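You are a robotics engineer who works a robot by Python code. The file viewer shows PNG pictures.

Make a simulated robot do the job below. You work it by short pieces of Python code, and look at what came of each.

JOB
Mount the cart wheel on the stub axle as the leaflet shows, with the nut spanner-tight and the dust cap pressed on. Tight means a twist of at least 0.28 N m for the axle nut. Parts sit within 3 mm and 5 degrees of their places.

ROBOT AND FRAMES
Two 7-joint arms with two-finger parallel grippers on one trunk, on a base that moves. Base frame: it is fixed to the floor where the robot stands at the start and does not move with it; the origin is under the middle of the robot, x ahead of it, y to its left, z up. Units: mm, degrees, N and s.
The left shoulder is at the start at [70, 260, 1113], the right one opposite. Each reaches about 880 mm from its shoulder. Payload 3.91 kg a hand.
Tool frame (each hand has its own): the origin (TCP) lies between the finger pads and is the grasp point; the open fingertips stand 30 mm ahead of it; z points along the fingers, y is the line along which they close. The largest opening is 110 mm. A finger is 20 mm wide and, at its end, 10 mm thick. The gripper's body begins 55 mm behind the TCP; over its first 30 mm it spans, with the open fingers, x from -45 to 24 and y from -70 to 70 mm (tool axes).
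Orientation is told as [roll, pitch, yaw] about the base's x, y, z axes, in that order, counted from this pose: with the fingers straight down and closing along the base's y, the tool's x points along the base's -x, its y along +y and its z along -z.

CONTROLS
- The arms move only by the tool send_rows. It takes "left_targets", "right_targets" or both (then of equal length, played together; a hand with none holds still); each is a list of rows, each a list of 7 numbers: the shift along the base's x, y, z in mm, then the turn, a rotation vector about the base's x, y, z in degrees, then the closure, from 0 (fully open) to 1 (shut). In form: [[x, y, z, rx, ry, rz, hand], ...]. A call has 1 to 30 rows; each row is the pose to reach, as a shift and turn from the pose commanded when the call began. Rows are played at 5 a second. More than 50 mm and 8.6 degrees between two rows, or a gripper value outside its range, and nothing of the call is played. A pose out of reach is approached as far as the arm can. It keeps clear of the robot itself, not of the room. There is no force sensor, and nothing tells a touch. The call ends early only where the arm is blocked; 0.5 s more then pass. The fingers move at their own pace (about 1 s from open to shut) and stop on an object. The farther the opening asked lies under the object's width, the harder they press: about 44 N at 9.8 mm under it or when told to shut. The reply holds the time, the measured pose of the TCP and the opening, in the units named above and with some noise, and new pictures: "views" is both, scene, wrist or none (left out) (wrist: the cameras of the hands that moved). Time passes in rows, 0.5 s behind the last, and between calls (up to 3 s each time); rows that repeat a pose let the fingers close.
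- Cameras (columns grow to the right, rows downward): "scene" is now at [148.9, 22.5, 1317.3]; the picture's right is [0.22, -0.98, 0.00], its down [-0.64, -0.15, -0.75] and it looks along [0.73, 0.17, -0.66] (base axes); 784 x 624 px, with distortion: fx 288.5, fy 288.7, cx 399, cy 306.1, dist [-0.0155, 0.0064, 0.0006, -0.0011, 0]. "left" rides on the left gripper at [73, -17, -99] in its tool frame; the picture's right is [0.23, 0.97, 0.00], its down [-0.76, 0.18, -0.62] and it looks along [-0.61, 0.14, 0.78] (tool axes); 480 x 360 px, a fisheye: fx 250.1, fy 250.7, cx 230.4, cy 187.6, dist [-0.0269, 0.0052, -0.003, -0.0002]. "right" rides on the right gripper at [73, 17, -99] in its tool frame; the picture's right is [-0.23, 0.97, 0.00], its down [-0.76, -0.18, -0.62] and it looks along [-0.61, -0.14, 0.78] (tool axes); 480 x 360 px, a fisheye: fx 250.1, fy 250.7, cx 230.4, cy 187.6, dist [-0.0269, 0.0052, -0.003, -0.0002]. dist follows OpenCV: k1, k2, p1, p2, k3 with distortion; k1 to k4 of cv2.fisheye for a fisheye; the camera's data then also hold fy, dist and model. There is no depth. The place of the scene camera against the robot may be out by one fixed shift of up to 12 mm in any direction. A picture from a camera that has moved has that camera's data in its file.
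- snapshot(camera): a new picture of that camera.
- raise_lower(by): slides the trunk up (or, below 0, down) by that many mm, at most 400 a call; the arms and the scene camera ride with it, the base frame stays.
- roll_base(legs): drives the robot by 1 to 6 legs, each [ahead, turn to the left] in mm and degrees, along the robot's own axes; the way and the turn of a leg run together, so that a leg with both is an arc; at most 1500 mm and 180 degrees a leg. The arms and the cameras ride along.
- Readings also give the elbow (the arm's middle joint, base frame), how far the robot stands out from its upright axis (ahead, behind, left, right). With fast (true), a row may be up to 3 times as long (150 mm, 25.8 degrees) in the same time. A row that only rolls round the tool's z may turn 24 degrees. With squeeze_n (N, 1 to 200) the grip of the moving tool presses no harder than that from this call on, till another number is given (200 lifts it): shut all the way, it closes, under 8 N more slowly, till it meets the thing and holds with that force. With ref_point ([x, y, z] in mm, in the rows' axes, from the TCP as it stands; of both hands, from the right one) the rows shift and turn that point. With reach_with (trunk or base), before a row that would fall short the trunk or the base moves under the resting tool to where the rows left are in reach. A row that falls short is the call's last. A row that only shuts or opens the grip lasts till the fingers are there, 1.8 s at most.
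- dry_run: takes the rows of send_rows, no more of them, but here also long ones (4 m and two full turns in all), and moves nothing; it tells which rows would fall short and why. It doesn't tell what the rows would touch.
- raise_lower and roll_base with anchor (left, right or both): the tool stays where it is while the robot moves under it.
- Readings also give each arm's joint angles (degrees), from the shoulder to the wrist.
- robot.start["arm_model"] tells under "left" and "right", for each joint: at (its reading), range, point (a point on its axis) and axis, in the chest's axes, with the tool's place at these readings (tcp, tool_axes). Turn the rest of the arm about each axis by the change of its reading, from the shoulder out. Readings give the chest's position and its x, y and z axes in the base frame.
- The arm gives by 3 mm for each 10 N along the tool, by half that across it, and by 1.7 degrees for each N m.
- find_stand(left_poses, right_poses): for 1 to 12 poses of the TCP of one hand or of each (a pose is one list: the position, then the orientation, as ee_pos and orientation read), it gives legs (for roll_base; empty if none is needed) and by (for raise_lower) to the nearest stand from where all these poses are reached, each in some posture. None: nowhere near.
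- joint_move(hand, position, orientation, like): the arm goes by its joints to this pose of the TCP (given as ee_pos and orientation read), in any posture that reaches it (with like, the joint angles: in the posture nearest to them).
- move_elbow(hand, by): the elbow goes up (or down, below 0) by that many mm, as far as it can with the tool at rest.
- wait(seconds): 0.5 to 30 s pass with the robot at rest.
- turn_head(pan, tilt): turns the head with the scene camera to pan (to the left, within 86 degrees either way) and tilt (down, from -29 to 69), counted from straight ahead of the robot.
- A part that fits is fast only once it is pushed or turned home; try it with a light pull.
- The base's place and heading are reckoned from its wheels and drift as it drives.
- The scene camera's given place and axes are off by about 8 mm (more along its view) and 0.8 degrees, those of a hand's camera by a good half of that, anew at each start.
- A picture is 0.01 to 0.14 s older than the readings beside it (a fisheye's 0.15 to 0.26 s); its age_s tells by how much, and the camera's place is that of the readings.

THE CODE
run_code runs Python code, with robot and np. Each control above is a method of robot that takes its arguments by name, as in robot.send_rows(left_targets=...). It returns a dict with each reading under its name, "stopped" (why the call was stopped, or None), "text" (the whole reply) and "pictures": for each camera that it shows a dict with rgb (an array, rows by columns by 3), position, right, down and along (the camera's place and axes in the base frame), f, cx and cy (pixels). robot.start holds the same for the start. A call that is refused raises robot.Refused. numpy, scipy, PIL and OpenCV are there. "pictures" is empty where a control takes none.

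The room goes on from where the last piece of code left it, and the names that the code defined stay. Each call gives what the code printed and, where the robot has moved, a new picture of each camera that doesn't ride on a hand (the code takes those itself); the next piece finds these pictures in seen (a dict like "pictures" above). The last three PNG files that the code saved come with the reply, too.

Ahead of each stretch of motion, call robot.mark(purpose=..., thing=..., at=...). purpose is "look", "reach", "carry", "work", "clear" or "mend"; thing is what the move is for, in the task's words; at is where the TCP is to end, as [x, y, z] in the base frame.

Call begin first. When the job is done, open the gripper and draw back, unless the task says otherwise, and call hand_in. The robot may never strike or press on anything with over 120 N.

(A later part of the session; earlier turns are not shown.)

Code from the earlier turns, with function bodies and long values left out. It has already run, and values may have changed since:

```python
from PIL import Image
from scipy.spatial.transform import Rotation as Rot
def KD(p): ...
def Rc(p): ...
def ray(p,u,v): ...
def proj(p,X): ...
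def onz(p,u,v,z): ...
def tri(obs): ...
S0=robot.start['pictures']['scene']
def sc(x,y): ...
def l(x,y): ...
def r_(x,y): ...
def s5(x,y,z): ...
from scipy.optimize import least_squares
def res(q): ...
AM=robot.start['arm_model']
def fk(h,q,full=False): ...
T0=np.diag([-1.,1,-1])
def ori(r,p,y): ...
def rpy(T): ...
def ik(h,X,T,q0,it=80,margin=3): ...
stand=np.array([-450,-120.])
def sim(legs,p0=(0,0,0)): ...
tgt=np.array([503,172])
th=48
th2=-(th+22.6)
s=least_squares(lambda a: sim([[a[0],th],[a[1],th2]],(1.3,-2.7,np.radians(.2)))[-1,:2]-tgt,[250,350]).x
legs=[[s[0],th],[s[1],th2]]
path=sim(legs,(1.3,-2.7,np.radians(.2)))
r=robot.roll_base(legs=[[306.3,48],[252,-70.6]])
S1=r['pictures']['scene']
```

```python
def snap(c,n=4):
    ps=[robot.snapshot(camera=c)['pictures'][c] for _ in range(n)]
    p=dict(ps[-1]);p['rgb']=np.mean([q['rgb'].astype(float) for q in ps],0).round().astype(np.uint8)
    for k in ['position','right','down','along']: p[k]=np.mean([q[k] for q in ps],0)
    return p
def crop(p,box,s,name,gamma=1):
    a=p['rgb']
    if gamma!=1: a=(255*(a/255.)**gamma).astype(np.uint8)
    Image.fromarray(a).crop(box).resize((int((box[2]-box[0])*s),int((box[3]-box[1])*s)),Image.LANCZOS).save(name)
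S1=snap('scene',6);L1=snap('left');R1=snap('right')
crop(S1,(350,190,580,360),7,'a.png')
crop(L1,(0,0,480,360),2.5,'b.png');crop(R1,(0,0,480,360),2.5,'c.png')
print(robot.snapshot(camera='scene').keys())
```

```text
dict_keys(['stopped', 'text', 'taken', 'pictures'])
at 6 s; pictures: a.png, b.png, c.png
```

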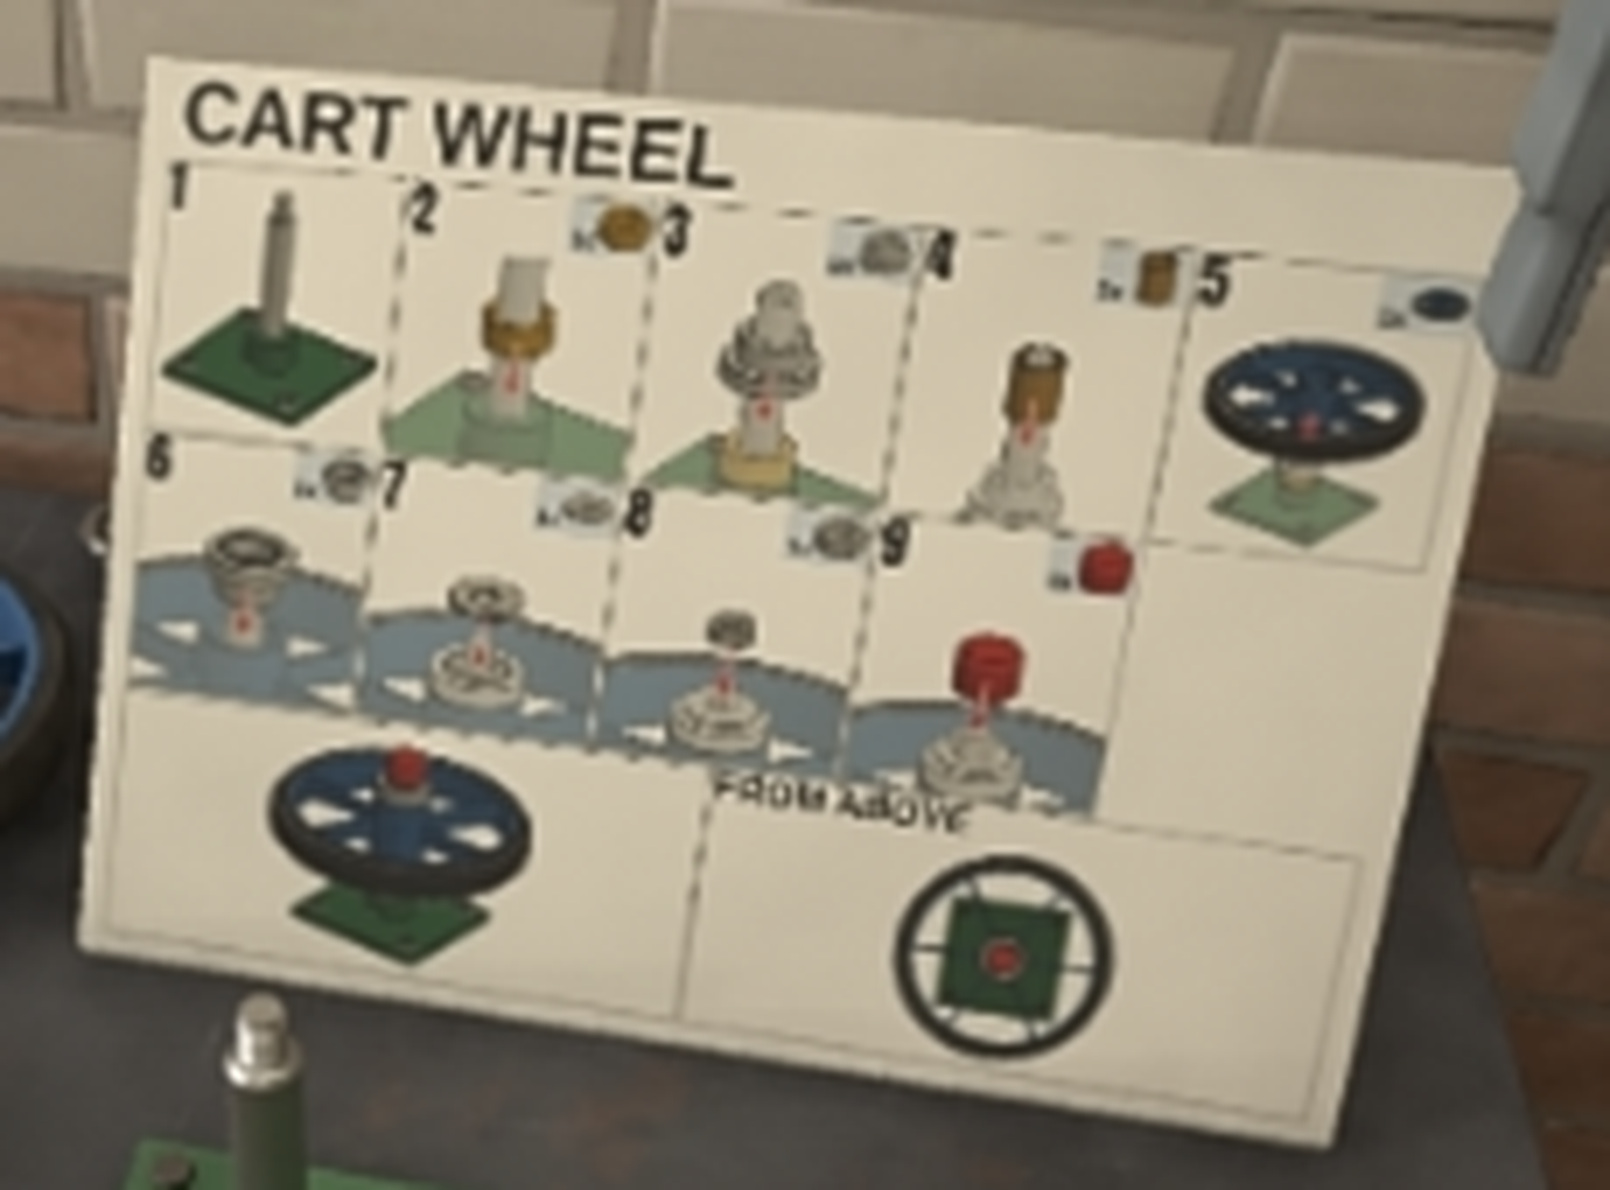

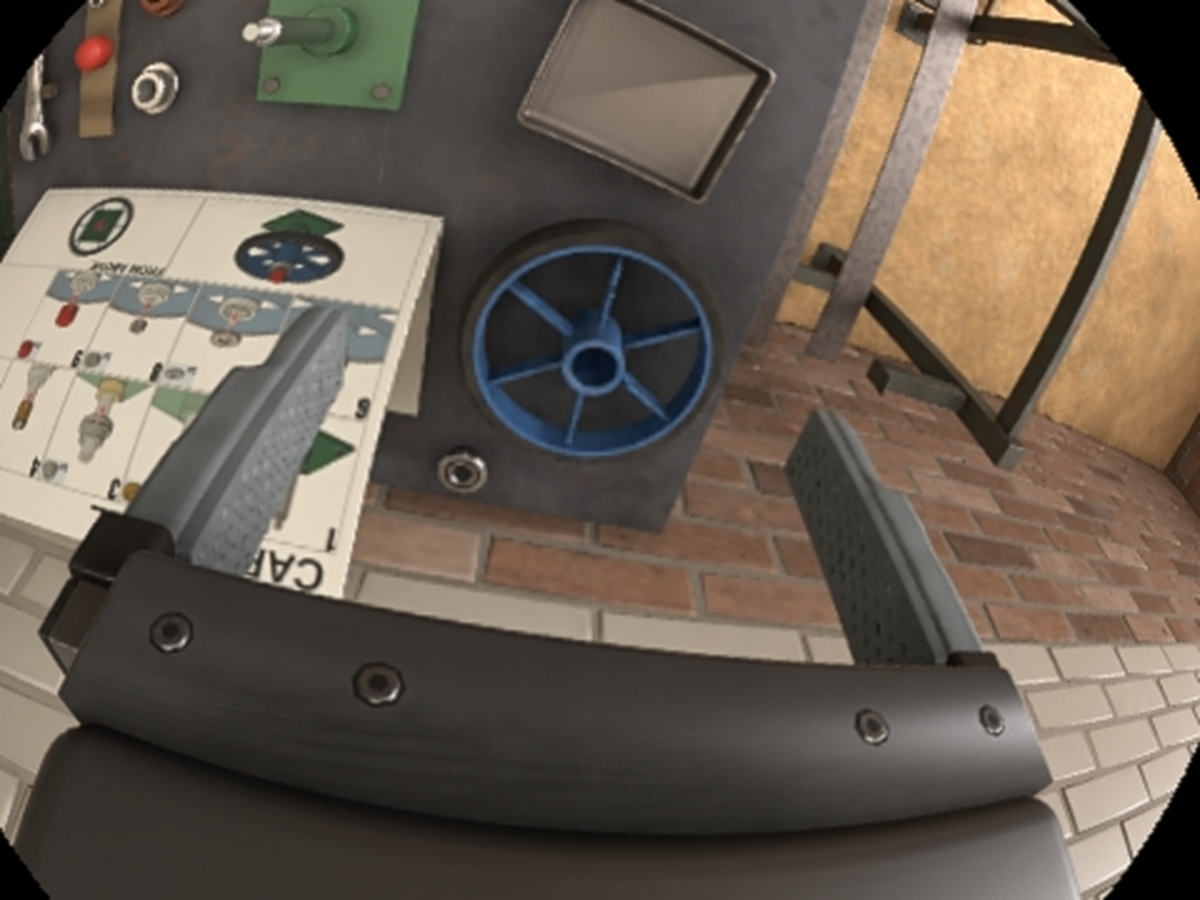

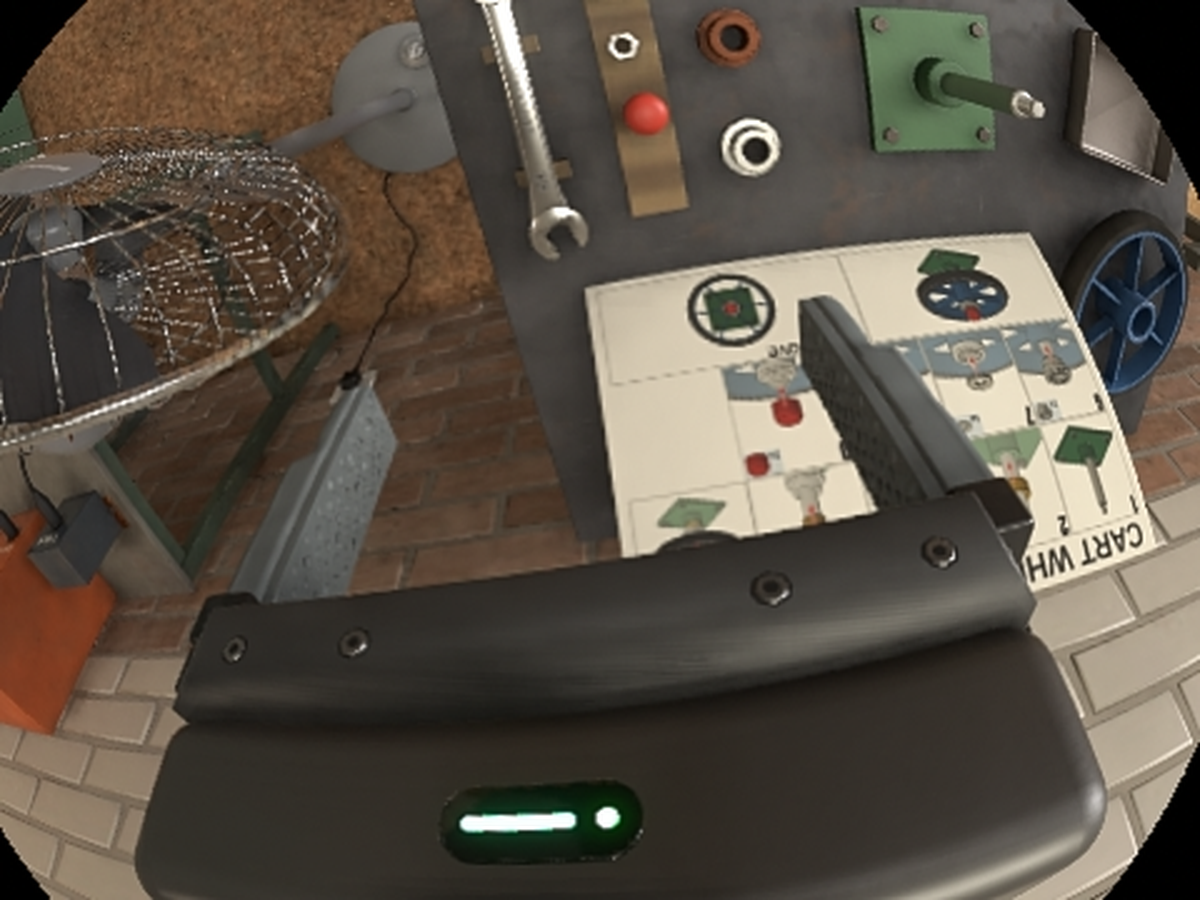

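```python
crop(L1,(140,80,300,220),8,'a.png',0.8)
crop(R1,(180,0,440,110),6,'b.png',0.9)
crop(S1,(340,320,600,500),6,'c.png',0.9)
```

```text
at 6 s; pictures: a.png, b.png, c.png
```

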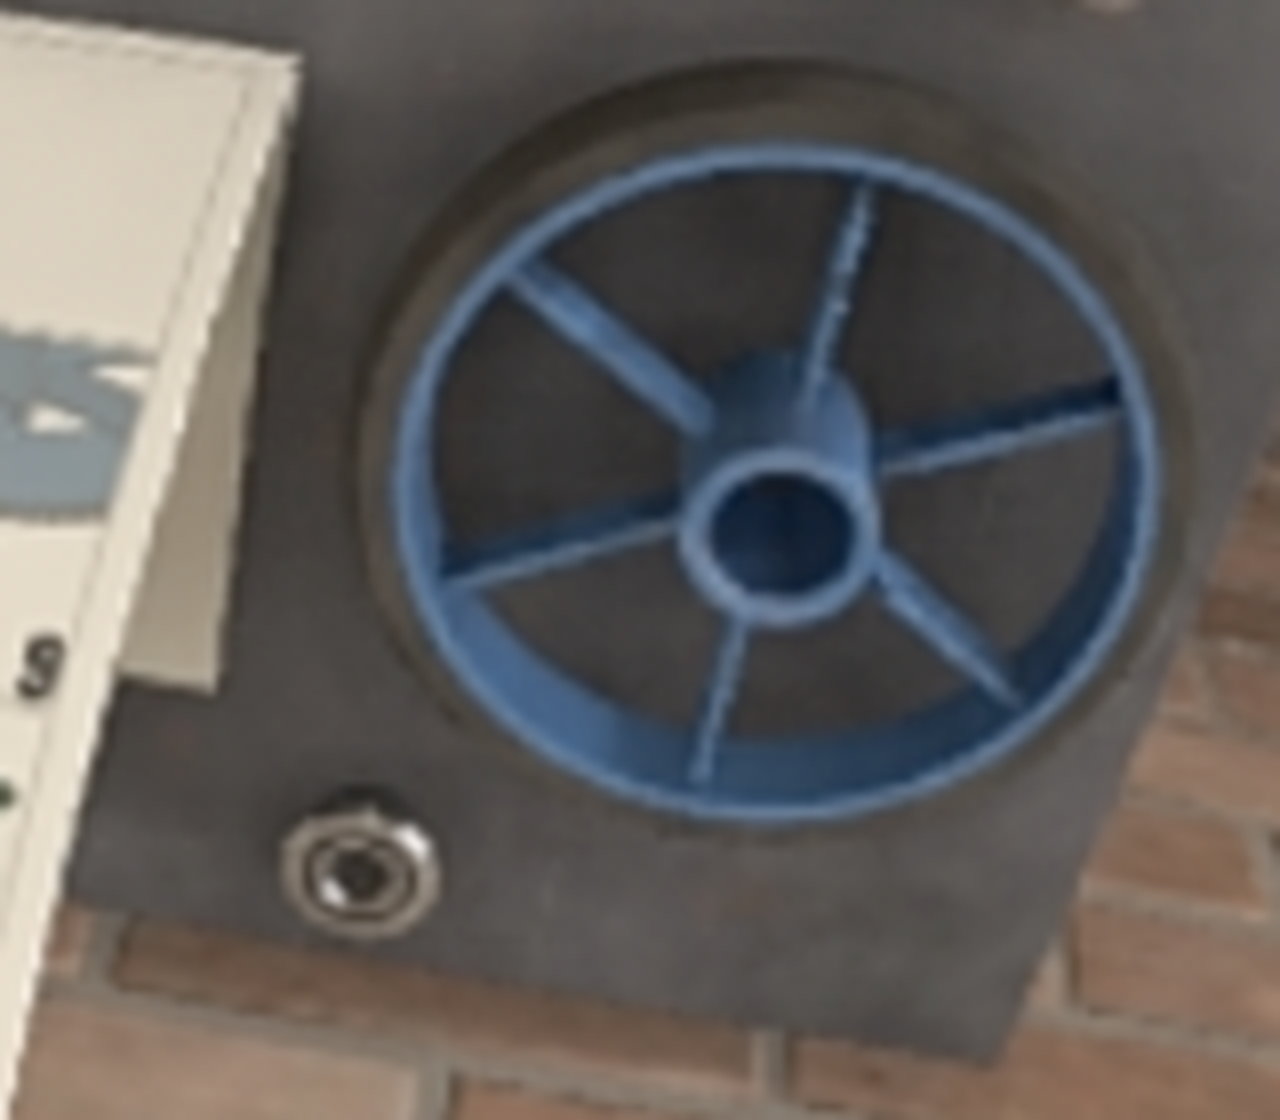

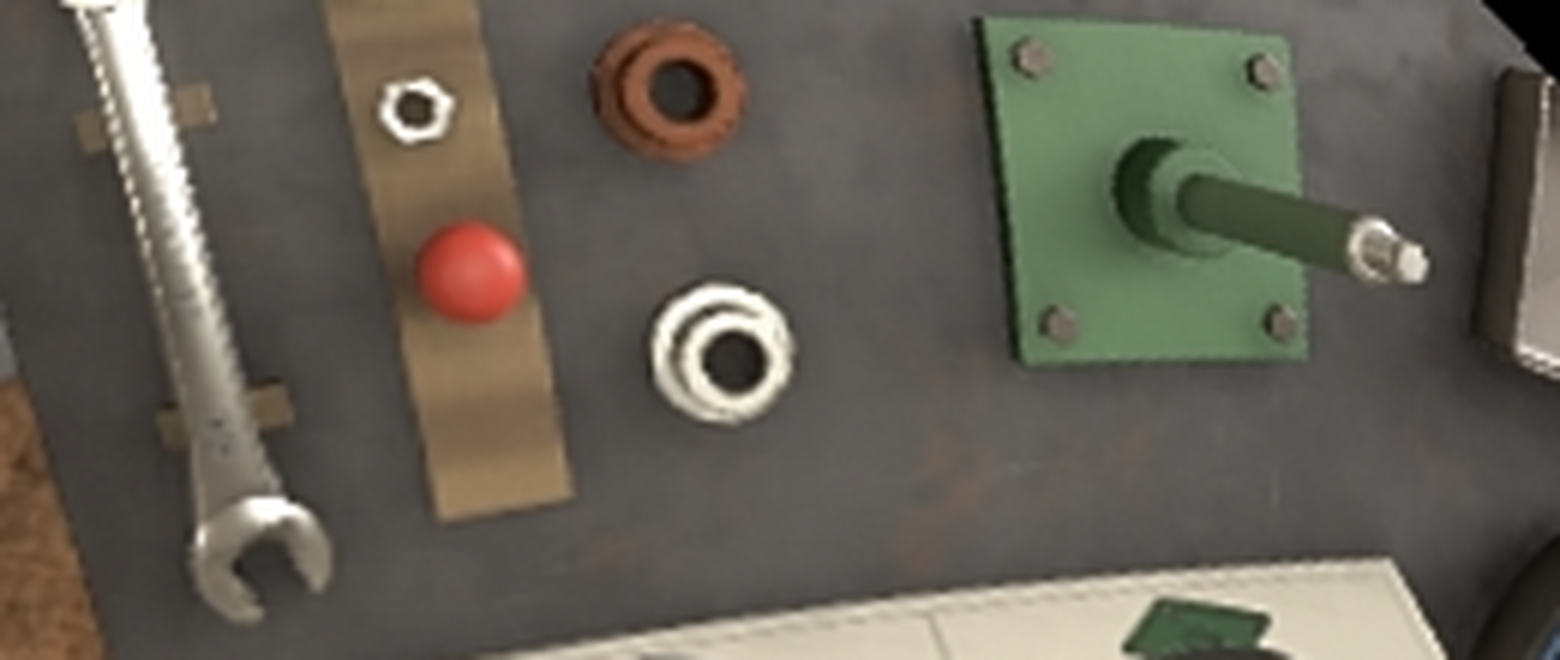

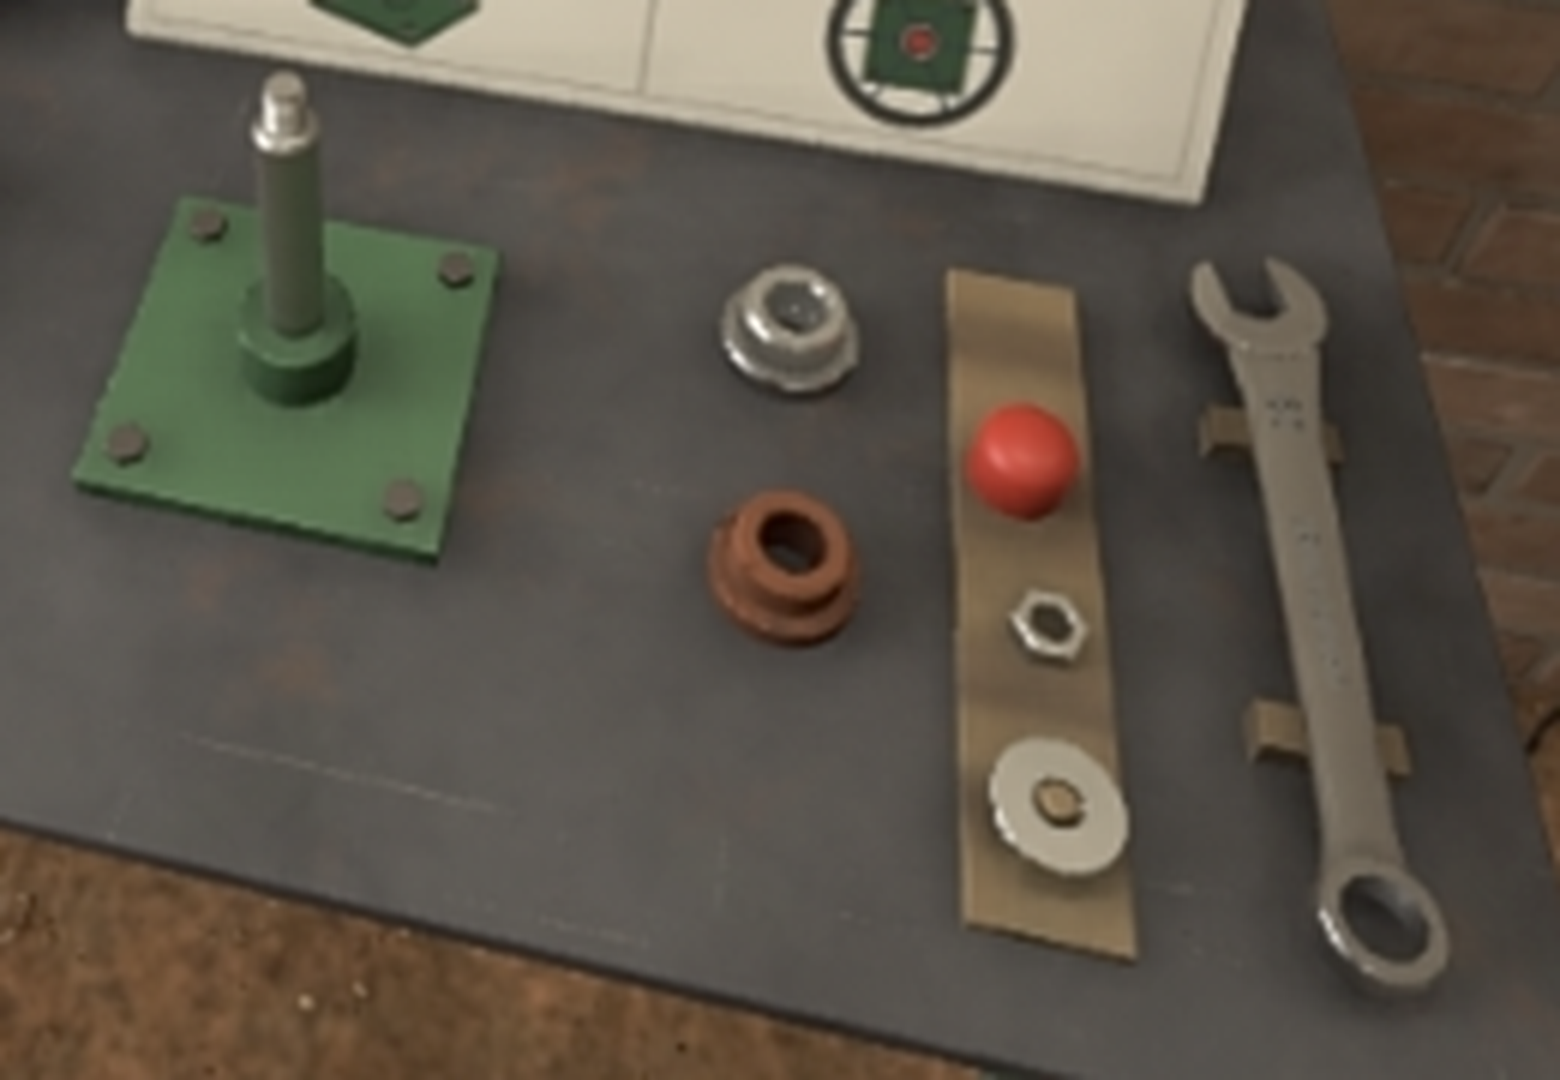

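```python
crop(L1,(0,0,200,100),8,'a.png',0.9)
crop(S1,(170,240,400,440),6,'b.png',0.8)
crop(R1,(380,60,480,250),7,'c.png',0.8)
```

```text
at 6 s; pictures: a.png, b.png, c.png
```

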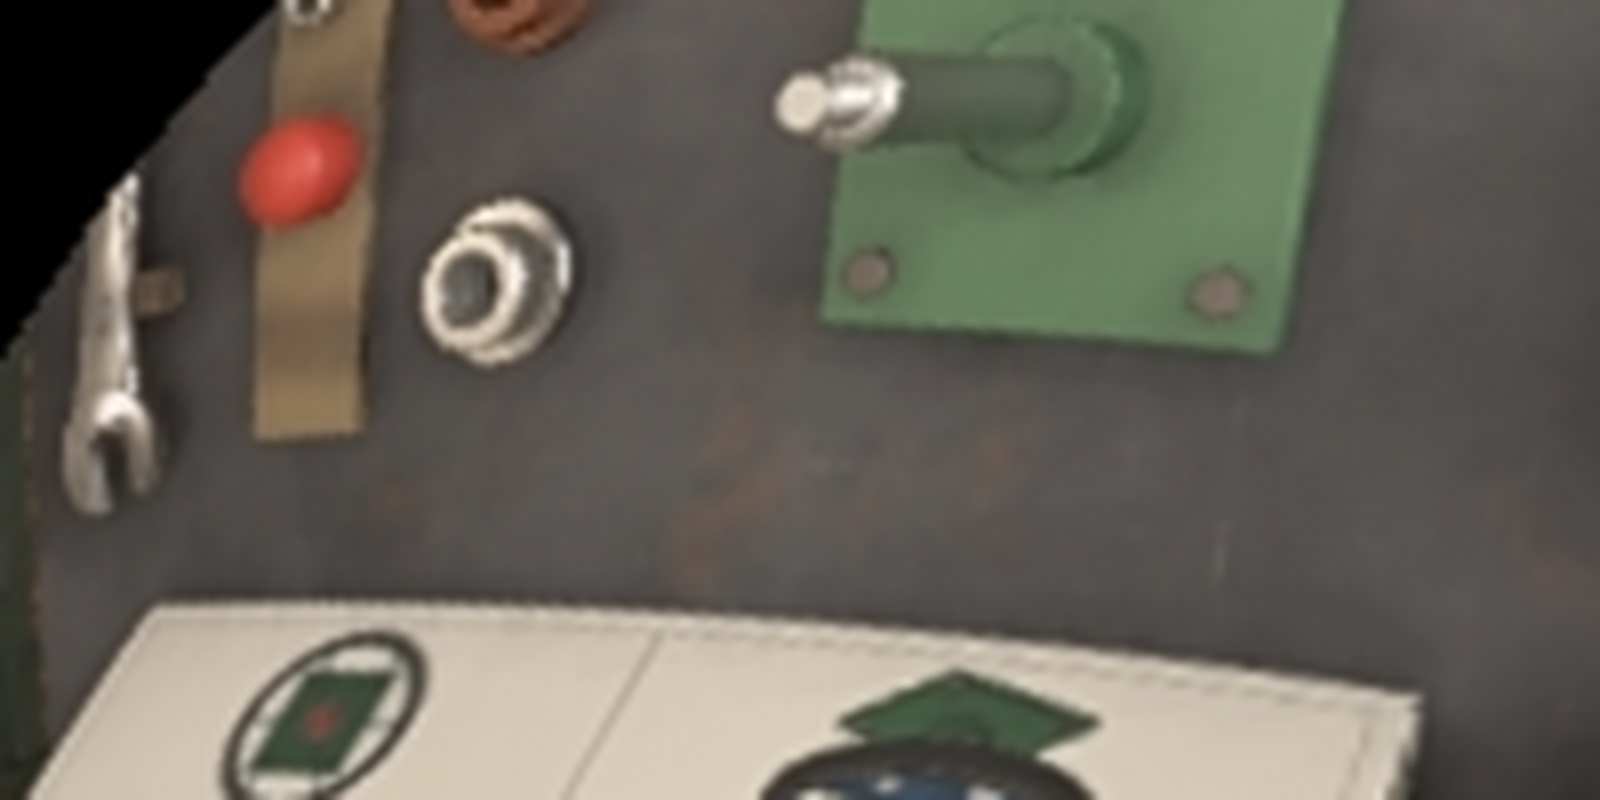

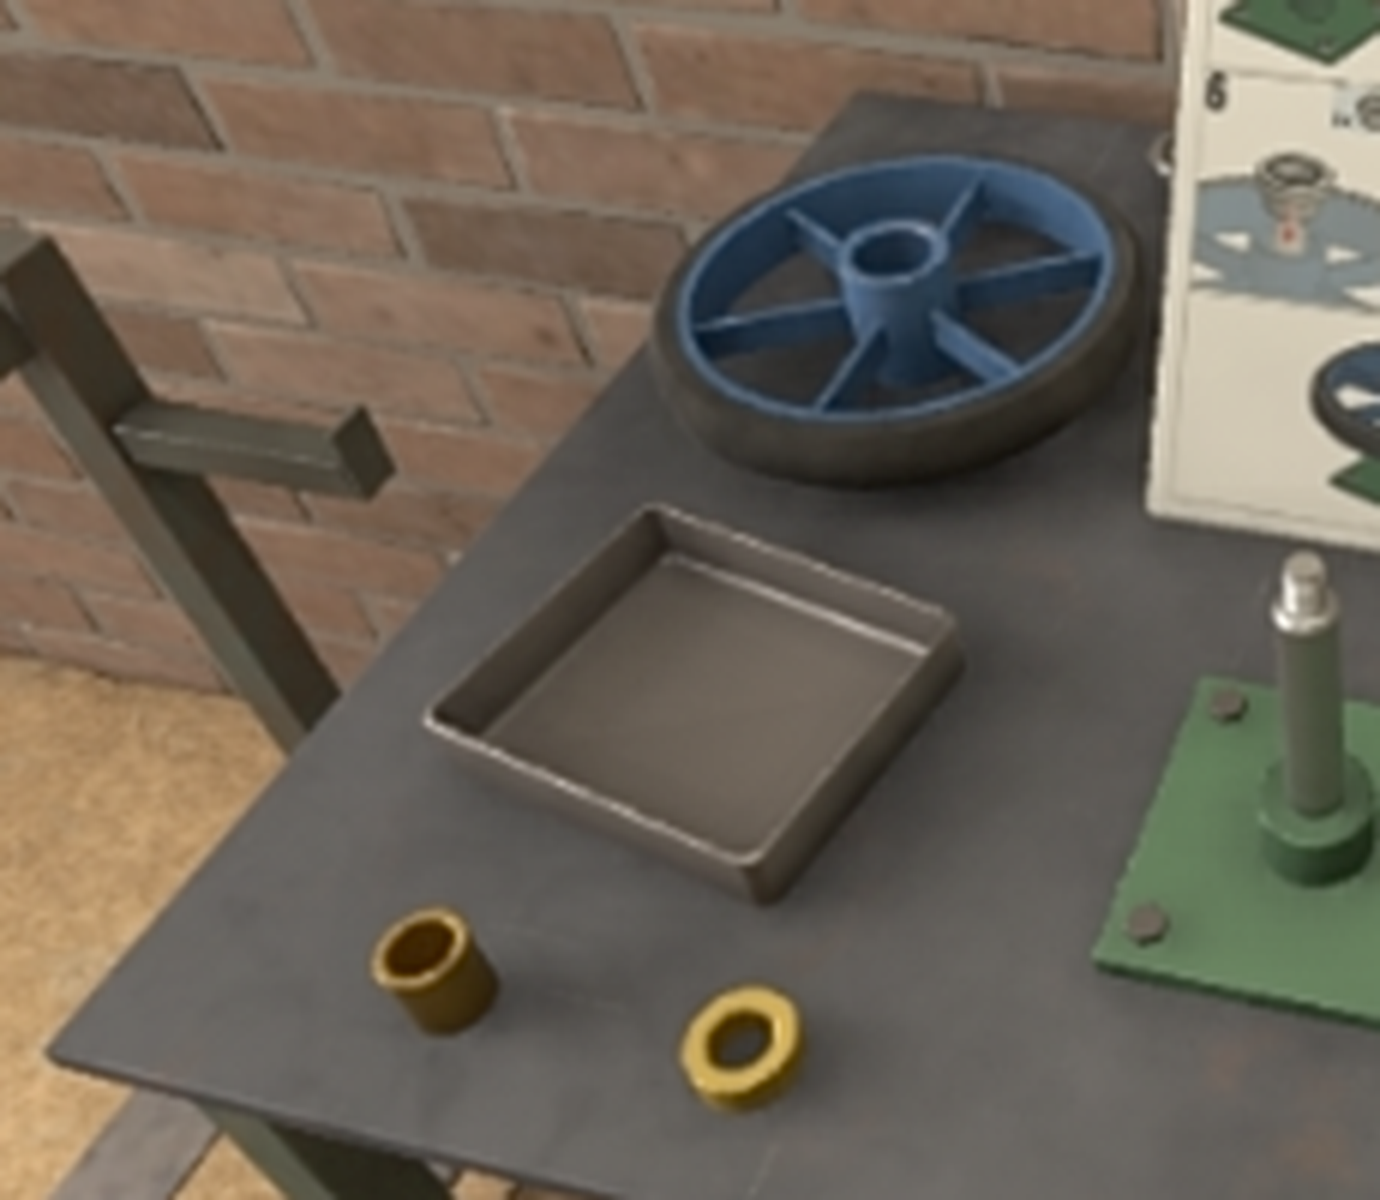

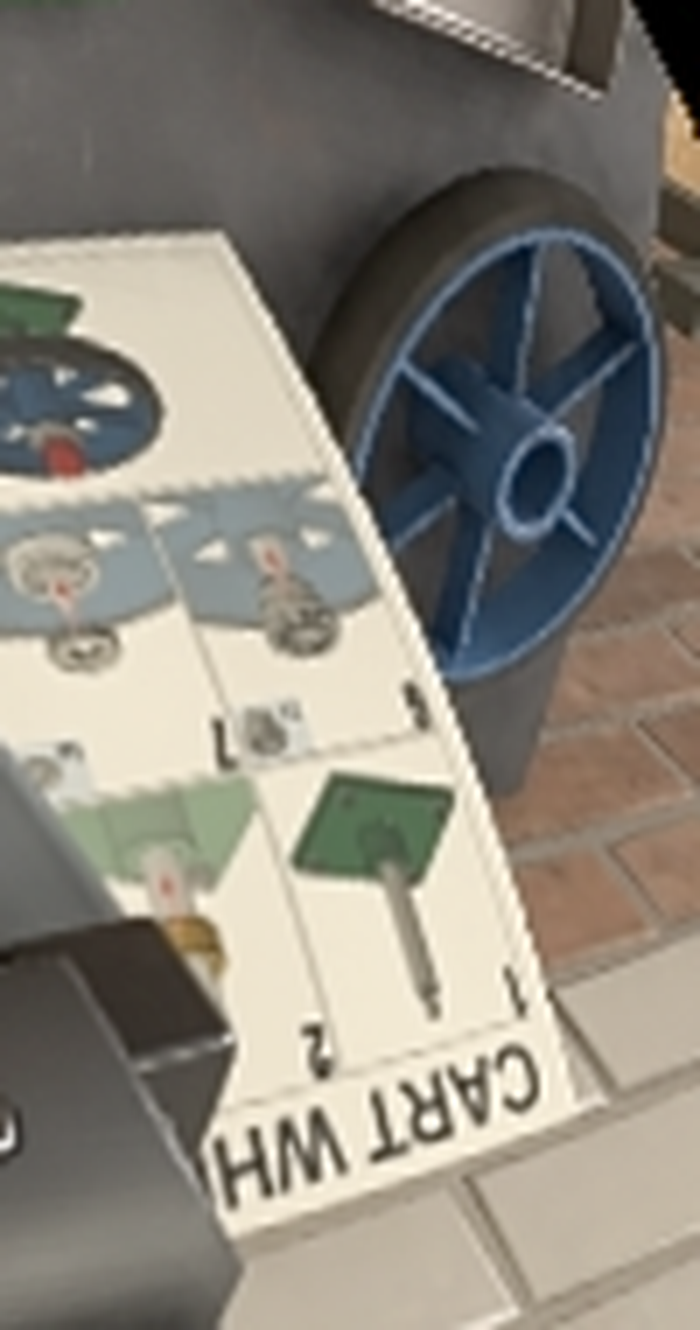

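```python
HW=-22.35;OW=np.array([988.8,94.4,0]);RW=Rot.from_euler('z',HW,degrees=True).as_matrix()
def toW(X): return RW.T@(np.array(X,float)-OW)
def toB(X): return RW@np.array(X,float)+OW
def pW(p,cam):
    q=dict(p);q['position']=toW(p['position']);M=RW.T@Rc(p);u,_,vt=np.linalg.svd(M);M=u@vt
    q['right'],q['down'],q['along']=M.T;q['cam']=cam;return q
CAL={c:np.zeros(6) for c in ['scene','left','right']}
def cor(p,d=None):
    if d is None:d=CAL[p['cam']]
    q=dict(p);M=Rc(p);q['position']=p['position']+M@d[:3];M=M@Rot.from_rotvec(np.radians(d[3:])).as_matrix();q['right'],q['down'],q['along']=M.T;return q
PIC=dict(S1=pW(S1,'scene'),L1=pW(L1,'left'),R1=pW(R1,'right'))
OBS=[]
def add(pic,x0,y0,s,**pts):
    for n,(x,y) in pts.items():
        OBS[:]=[o for o in OBS if not(o[0]==pic and o[1]==n)]
        OBS.append((pic,n,x0+x/s-.5,y0+y/s-.5))
add('S1',340,320,6,bFL=(207,225),bFR=(456,269),bNL=(126,441),bNR=(403,497),pFL=(182,197),pFR=(502,252),pNL=(74,479),pNR=(438,552),tip=(284,88),sh=(286,127),silver=(793,305),brown=(792,541),nut=(1050,623),sFL=(947,270),sFR=(1075,289),lfBL=(128,33),lfBR=(1201,204),fromab=(919,42))
add('S1',170,240,6,hub=(893,251),cFL=(858,92))
add('S1',350,190,7,lfTL=(149,57))
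add('R1',180,0,6,bFL=(1282,323),bFR=(1058,325),bNL=(1264,71),bNR=(1031,56),pFL=(1310,358),pFR=(1023,362),pNL=(1286,35),pNR=(985,17),tip=(1412,263),sh=(1375,249),silver=(735,360),brown=(683,91),nut=(416,110),sFL=(574,496),sFR=(440,522),lfBL=(1391,559))
add('R1',380,60,7,hub=(537,481),cFL=(521,793),lfTL=(604,1103))
add('R1',0,0,2.5,lfBR=(586,288),fromab=(731,308))
add('L1',0,0,8,bFL=(1217,295),bFR=(866,272),pFL=(1277,354),pFR=(822,320),tip=(802,103),sh=(860,100),silver=(470,291),sFL=(362,433),sFR=(254,441),lfBL=(1422,695),lfBR=(155,605),fromab=(320,720))
add('L1',140,80,8,hub=(779,537),cFL=(995,1065))
PT={}
def tri2(n):
    return tri([(cor(PIC[p]),u,v) for p,m,u,v in OBS if m==n])
EXTRA=[]
def bundle(verbose=True,sig=0.35):
    names=sorted({o[1] for o in OBS if sum(1 for k in OBS if k[1]==o[1])>1});pics=list(PIC)
    x0=np.r_[np.concatenate([CAL[c] for c in CAL]),np.zeros(6*len(pics)),np.concatenate([tri2(n)[0] for n in names])]
    k0=18+6*len(pics);idx={p:[(names.index(n),u,v) for pp,n,u,v in OBS if pp==p and n in names] for p in pics}
    def f(x,rep=False):
        cal=dict(zip(CAL,x[:18].reshape(3,6)));pp=x[18:k0].reshape(-1,6);X=x[k0:].reshape(-1,3);out=[]
        for c in cal: out.append(cal[c]/([6,6,9,.6,.6,.6] if c=='scene' else [3,3,4,.35,.35,.35]))
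        out.append((pp/[.3,.3,.3,.05,.05,.05]).ravel())
        for i,p in enumerate(pics):
            if not idx[p]:continue
            a=np.array(idx[p]);e=proj(cor(PIC[p],cal[PIC[p]['cam']]+pp[i]),X[a[:,0].astype(int)])-a[:,1:]
            out.append(e.ravel()/sig)
            if rep: print(p,'rms %.2f'%np.sqrt((e**2).mean()),[(names[int(k)],np.round(v,1).tolist()) for k,v in zip(a[:,0],e) if np.abs(v).max()>.8],np.round(pp[i],2).tolist())
        D=dict(zip(names,X))
        for g in EXTRA: out.append(np.atleast_1d(g(cal,D)))
        return np.concatenate(out)
    s=least_squares(f,x0,loss='soft_l1',f_scale=2);x=s.x
    cov=np.linalg.inv(s.jac.T@s.jac);sd=np.sqrt(np.diag(cov))
    for c,d in zip(CAL,x[:18].reshape(3,6)):CAL[c]=d
    for n,X in zip(names,x[k0:].reshape(-1,3)):PT[n]=X
    global PP;PP=dict(zip(pics,x[18:k0].reshape(-1,6)))
    if verbose:
        f(x,True)
        for i,c in enumerate(CAL):print(c,np.round(CAL[c],2).tolist(),'+-',np.round(sd[6*i:6*i+6],2).tolist())
        for i,n in enumerate(names):print(n,PT[n],'+-',sd[k0+3*i:k0+3*i+3])
EXTRA.append(lambda cal,D:np.r_[[(D[a][2]-D['bFL'][2])/.2 for a in ['bFR','bNL','bNR']],[(D[a][2]-D['pFL'][2])/.2 for a in ['pFR','pNL','pNR']],(D['tip'][:2]-D['sh'][:2])/.2,(D['tip'][:2]-np.mean([D[a][:2] for a in ['bFL','bFR','bNL','bNR']],0))/.2])
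bundle()
```

```text
S1 rms 0.19 [] [-0.01, 0.01, 0.0, -0.0, -0.0, 0.0]
L1 rms 0.24 [('sh', [-1.0, 0.2])] [-0.01, -0.01, 0.02, 0.0, 0.0, 0.0]
R1 rms 0.19 [] [-0.0, 0.02, -0.03, -0.01, 0.01, -0.0]
scene [-5.33, 4.77, 2.07, -0.22, -0.38, 0.54] +- [2.88, 3.2, 3.84, 0.26, 0.23, 0.21]
left [-1.16, -0.7, 4.66, 0.17, 0.22, 0.22] +- [2.89, 2.52, 3.67, 0.22, 0.24, 0.21]
right [-0.22, 1.88, -5.83, -0.46, 0.34, -0.04] +- [2.82, 2.5, 3.62, 0.21, 0.27, 0.21]
bFL [ 41.   64.  815.2] +- [3.3 2.7 6.5]
bFR [ 40.5 -28.1 815.2] +- [3.3 2.5 6.5]
bNL [-50.3  64.4 815.2] +- [3.  2.7 6.5]
bNR [-50.7 -27.5 815.2] +- [3.  2.5 6.5]
brown [ -44.4 -146.3  823.9] +- [3.1 2.8 6.4]
cFL [422.5 393.1 804.3] +- [8.3 6.7 8.9]
fromab [ 156.1 -183.   847.5] +- [4.2 3.1 6.5]
hub [214.3 264.3 862.6] +- [4.9 4.3 6.9]
lfBL [136.1 127.1 807.1] +- [4.  3.1 6.9]
lfBR [ 133.4 -290.8  808.9] +- [4.3 4.  7.2]
lfTL [ 272.3  122.1 1073.6] +- [5.1 3.4 4.5]
nut [ -49.7 -223.3  815.4] +- [3.2 3.2 6.5]
pFL [ 54.5  79.  811.6] +- [3.5 2.8 6.6]
pFR [ 53.7 -41.4 811.6] +- [3.4 2.6 6.6]
pNL [-64.7  77.8 811.6] +- [3.1 2.9 6.6]
pNR [-64.2 -40.9 811.6] +- [3.  2.5 6.6]
sFL [  83.3 -198.5  807. ] +- [3.7 3.2 6.9]
sFR [  83.4 -242.4  808.7] +- [3.8 3.5 7. ]
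sh [ -4.8  18.4 928.4] +- [3.1 2.5 5.3]
silver [  41.6 -144.   826.1] +- [3.4 2.8 6.5]
tip [ -4.8  18.3 946.4] +- [3.1 2.5 5.1]
at 6 s; pictures: none, as the robot has not moved
```

```python
def px(x0,y0,s,x,y): return (x0+x/s-.5,y0+y/s-.5)
def at(pic,x0,y0,s,x,y,z): return onz(cor(PIC[pic]),*px(x0,y0,s,x,y),z)
ZT=805.5
print('rear',at('L1',140,80,8,360,873,826),'dia',np.linalg.norm(at('L1',140,80,8,282,865,826)-at('L1',140,80,8,440,880,826)))
print('prop',at('L1',140,80,8,216,692,ZT))
print('hub OD',np.linalg.norm(at('L1',140,80,8,680,532,863)-at('L1',140,80,8,879,542,863)),'ID',np.linalg.norm(at('L1',140,80,8,709,533,863)-at('L1',140,80,8,853,538,863)))
print('wheel',at('L1',140,80,8,357,470,840),at('L1',140,80,8,1192,490,840))
for x,y in [(520,268),(867,185),(1120,398),(1018,703),(700,783),(447,583)]:
    P=at('L1',140,80,8,x,y,845)-PT['hub'];print('spoke',np.degrees(np.arctan2(P[1],P[0])).round(1),np.hypot(*P[:2]).round(1))
print('yellow',at('S1',170,240,6,741,1040,817),'brass',at('S1',170,240,6,421,947,835),at('S1',170,240,6,452,990,ZT))
print('washer',at('S1',340,320,6,1058,803,822),'cap',at('S1',340,320,6,1023,460,828),at('R1',180,0,6,471,272,828))
print('ring',at('S1',340,320,6,1383,921,825),'jaw',at('S1',340,320,6,1247,297,825),at('R1',180,0,6,270,565,825))
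print('collar',tri([(cor(PIC['S1']),*px(340,320,6,297,318)),(cor(PIC['R1']),*px(180,0,6,1200,198)),(cor(PIC['L1']),*px(0,0,8,1040,98))]))
print('table corners',at('S1',170,240,6,47,1053,ZT),at('S1',0,0,1,613,521,ZT))
print('wall',tri([(cor(PIC['S1']),*px(170,240,6,990,65)),(cor(PIC['L1']),*px(0,0,2.5,595,545))]))
print('robot',toW([502.2,176,1112]))
crop(S1,(230,140,470,290),6,'a.png',0.8);crop(L1,(130,170,400,280),6,'b.png',0.8);crop(S1,(560,0,784,270),4,'c.png',0.6)
```

```text
rear [369.9 176.7 826. ] dia 47.47313115928249
prop [329.3 125.7 805.5]
hub OD 47.78532940781946 ID 34.51329933622378
wheel [230.5 160.5 840. ] [188.  366.5 840. ]
spoke -122.8 87.3
spoke 180.0 85.2
spoke 122.9 88.2
spoke 60.4 88.1
spoke 0.2 88.1
spoke -61.7 86.7
yellow [-117.1  172.7  817. ] brass [-118.6  276.   835. ] [-116.7  278.5  805.5]
washer [-105.8 -220.3  822. ] cap [  -3.9 -215.4  828. ] [   1.9 -218.7  828. ]
ring [-119.7 -299.   825. ] jaw [  78.7 -294.6  825. ] [  81.1 -296.6  825. ]
collar (array([ -5.2,  18.8, 834.7]), [0.7, 0.5, 0.4])
table corners [-163.9  390.6  805.5] [-164.9 -354.3  805.5]
wall (array([447.1, 324.3, 814.5]), [1.5, 1.5])
robot [-481.1 -109.6 1112. ]
at 6 s; pictures: a.png, b.png, c.png
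```

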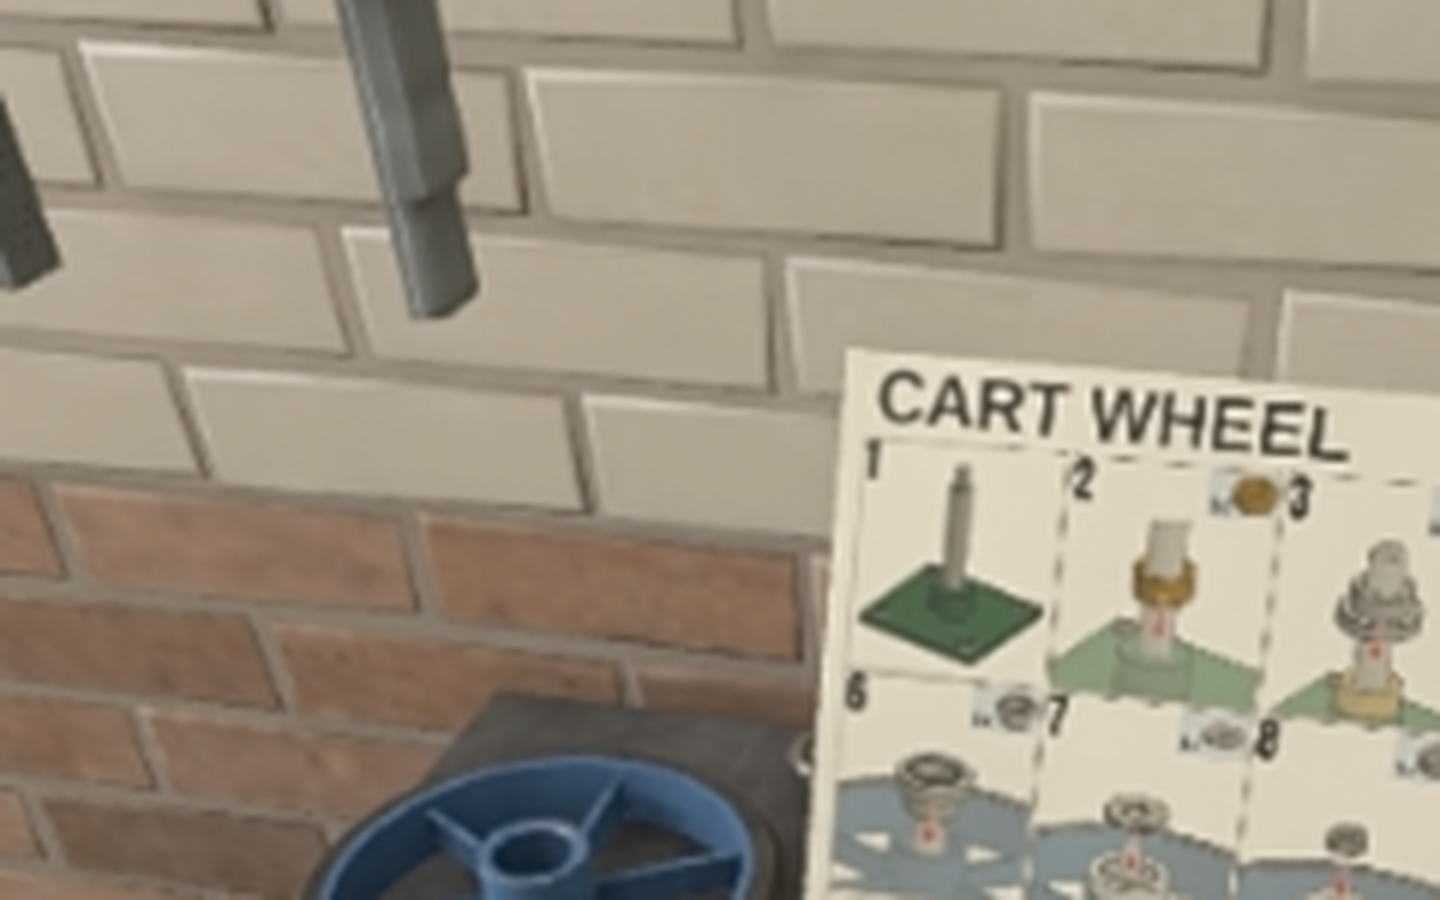

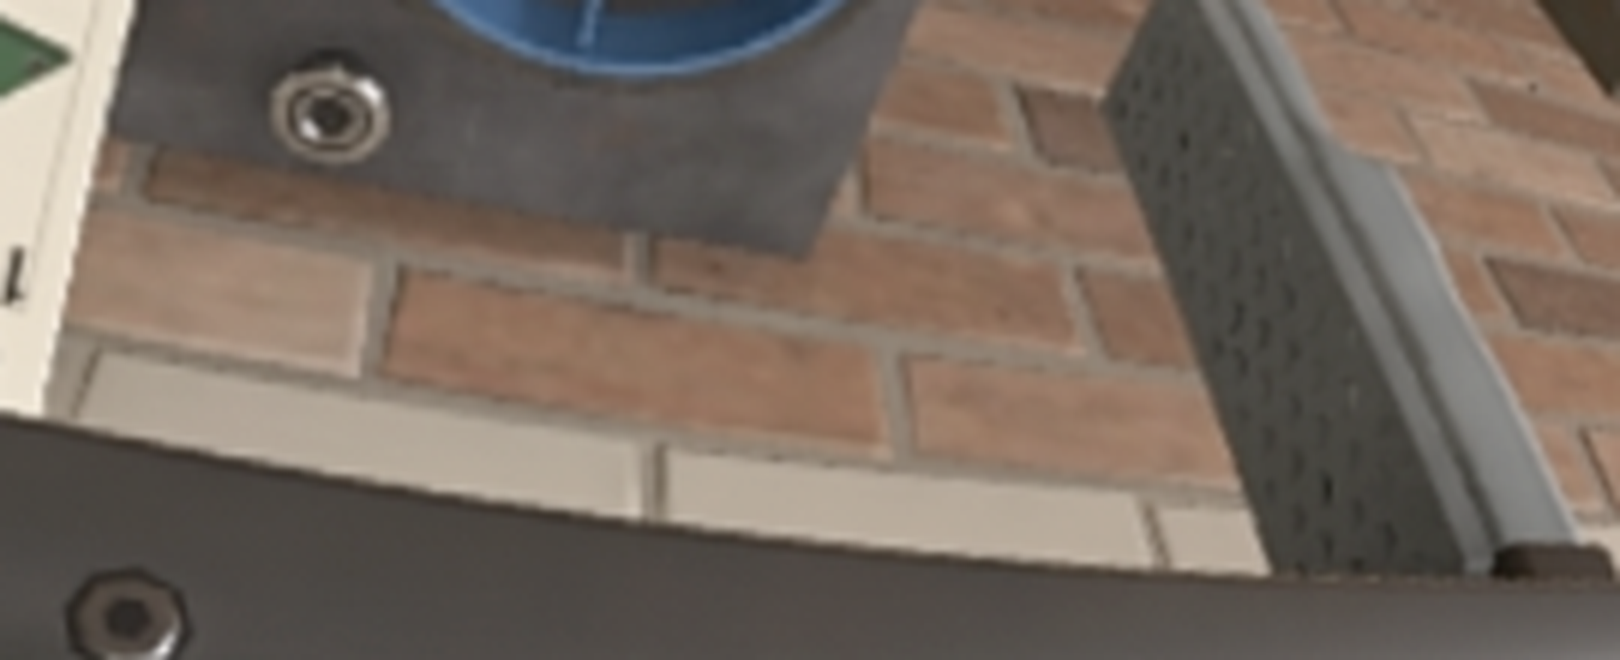

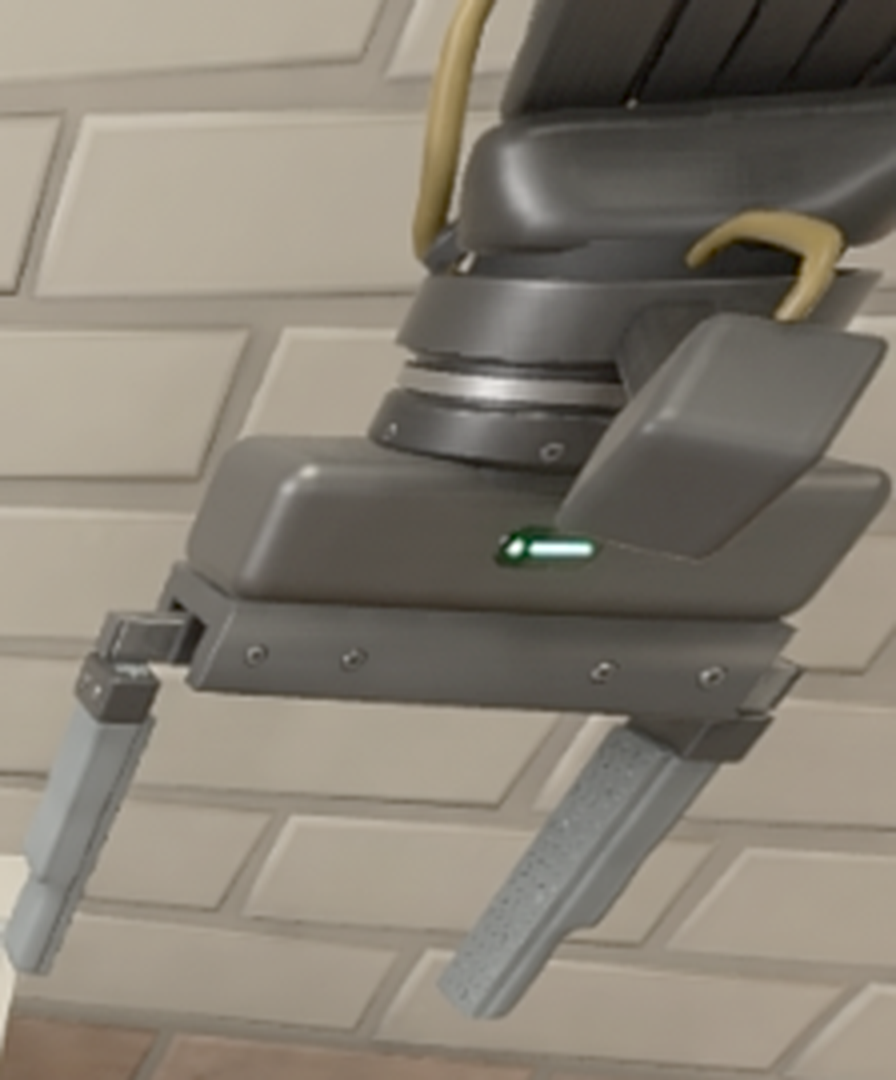

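```python
from scipy.optimize import minimize
def best(h,X,T,q0,freeyaw=True):
    lim=np.array(AM[h]['range']);n=6 if freeyaw else 7
    def con(z):
        q=np.r_[z[:7]]*57.3;x,t=fk(h,q)
        e=(t[:,2]-T[:,2])@T[:,:2] if freeyaw else Rot.from_matrix(T@t.T).as_rotvec()
        return np.r_[(x-X)/300,e]
    q,_,_=ik(h,X,T,q0)
    cons=[dict(type='eq',fun=con),dict(type='ineq',fun=lambda z:np.r_[z[:n]-lim[:n,0]/57.3-z[7],lim[:n,1]/57.3-z[:n]-z[7],z[3]-12/57.3-z[7]])]
    s=minimize(lambda z:-z[7]+.01*np.sum((z[:7]-q/57.3)**2),np.r_[q/57.3,0],constraints=cons,method='SLSQP',options=dict(maxiter=60))
    ok=np.abs(con(s.x)).max()<1e-2
    q=s.x[:7]*57.3;x,t,P,A=fk(h,q,True)
    return (s.x[7]*57.3 if ok else -99),q,P[3],t
def lean(az,tilt,yaw):
    a=np.radians(az);return Rot.from_rotvec(np.radians(tilt)*np.array([-np.sin(a),np.cos(a),0])).as_matrix()@ori(0,0,yaw)
Tr=lean(150,45,-30)
poses=[('yel',(-117,173,838),ori(0,0,0)),('brass',(-119,276,845),ori(0,0,0)),('sil',(42,-144,845),ori(0,0,0)),('wheel',(214,264,876),ori(0,0,0)),('rear',np.array([370,177,820])-24*Tr[:,2],Tr),('axHi',(-5,18,1000),ori(0,0,0)),('axLo',(-5,18,895),ori(0,0,0)),('wash',(-106,-220,845),ori(0,0,0)),('span',(-20,-297,845),ori(0,0,0))]
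def survey(c,hd,zs,q0,h='left',poses=poses,v=False):
    Rz=Rot.from_euler('z',hd,degrees=True).as_matrix();o=[]
    for n,P,T in poses:
        m,q,el,t=best(h,Rz.T@(np.array(P)-[c[0],c[1],zs]),Rz.T@T,q0)
        o.append(f'{n}:{m:.0f}')
        if v:print(n,round(m),np.round(q),Rz@el+[c[0],c[1],zs])
    print(c,hd,zs,*o)
for q0 in [AM['left']['at'],[20,10,-10,80,0,-90,0]]:
  for hd in [0,-15]:
    for zs in [1150,1280,1400]: survey((-481,-110),hd,zs,q0)
```

```text
(-481, -110) 0 1150 yel:7 brass:11 sil:15 wheel:7 rear:16 axHi:26 axLo:25 wash:5 span:-10
(-481, -110) 0 1280 yel:22 brass:25 sil:13 wheel:-7 rear:-99 axHi:25 axLo:25 wash:5 span:-15
(-481, -110) 0 1400 yel:33 brass:37 sil:2 wheel:-99 rear:-99 axHi:25 axLo:28 wash:6 span:-99
(-481, -110) -15 1150 yel:-5 brass:1 sil:25 wheel:16 rear:47 axHi:16 axLo:17 wash:18 span:12
(-481, -110) -15 1280 yel:12 brass:17 sil:26 wheel:25 rear:24 axHi:18 axLo:24 wash:18 span:10
(-481, -110) -15 1400 yel:34 brass:37 sil:28 wheel:14 rear:-99 axHi:24 axLo:29 wash:19 span:8
(-481, -110) 0 1150 yel:-26 brass:-32 sil:-10 wheel:3 rear:17 axHi:-45 axLo:-31 wash:-18 span:-9
(-481, -110) 0 1280 yel:-5 brass:-6 sil:7 wheel:24 rear:-99 axHi:-27 axLo:-10 wash:3 span:-8
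(-481, -110) 0 1400 yel:18 brass:17 sil:9 wheel:-99 rear:-99 axHi:-7 axLo:11 wash:7 span:-99
(-481, -110) -15 1150 yel:-14 brass:-23 sil:-18 wheel:-9 rear:38 axHi:-56 axLo:-39 wash:-24 span:-11
(-481, -110) -15 1280 yel:-4 brass:-6 sil:2 wheel:10 rear:24 axHi:-35 axLo:-14 wash:-2 span:6
(-481, -110) -15 1400 yel:19 brass:17 sil:20 wheel:29 rear:-99 axHi:-11 axLo:8 wash:16 span:8
at 6 s; pictures: none, as the robot has not moved
```

```python
robot.mark(purpose='reach',thing='the working stand at the bench',at=[1128,269,1188])
r=robot.raise_lower(by=170,anchor='left');print(r['stopped'],r['chest position'],r['right_ee_pos'])
if r['stopped'] is None and r['right_ee_pos'][2]>1310:
    r=robot.roll_base(legs=[[0,-15]],anchor='left')
print(r['text'])
```

```text
None [502.5, 173.8, 1282.9] [904.3, -166.7, 1338.4]
time_s: 12.4
left_ee_pos: [1128.1, 264.3, 1187.2]
left_orientation: [-0.1, -0.1, -22.4]
left_width: 109.9
left_joint angles: [146.3, 54.4, -139.5, 110.2, -80.0, 27.4, 149.8]
left_elbow: [1016.7, 479.5, 1467.2]
right_ee_pos: [799.9, -261.2, 1338.7]
right_orientation: [0.0, 0.1, -37.6]
right_width: 109.9
right_joint angles: [141.9, 14.2, -116.5, 87.0, -84.4, 50.3, 153.1]
right_elbow: [550.3, -270.0, 1570.1]
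trunk travel left (down, up): [-794.0, 146.0]
robot x, y, heading: [504.8, 173.3, -37.8]
stands out: [555.0, 284.0, 639.0, 403.0]
chest position: [502.4, 174.1, 1283.6]
chest axes: [[0.7928, -0.6094, -0.0002], [0.6094, 0.7928, 0.0003], [0.0, -0.0003, 1.0]]
head pan, tilt: [12.8, 41.1]
at 12 s; pictures: scene
```

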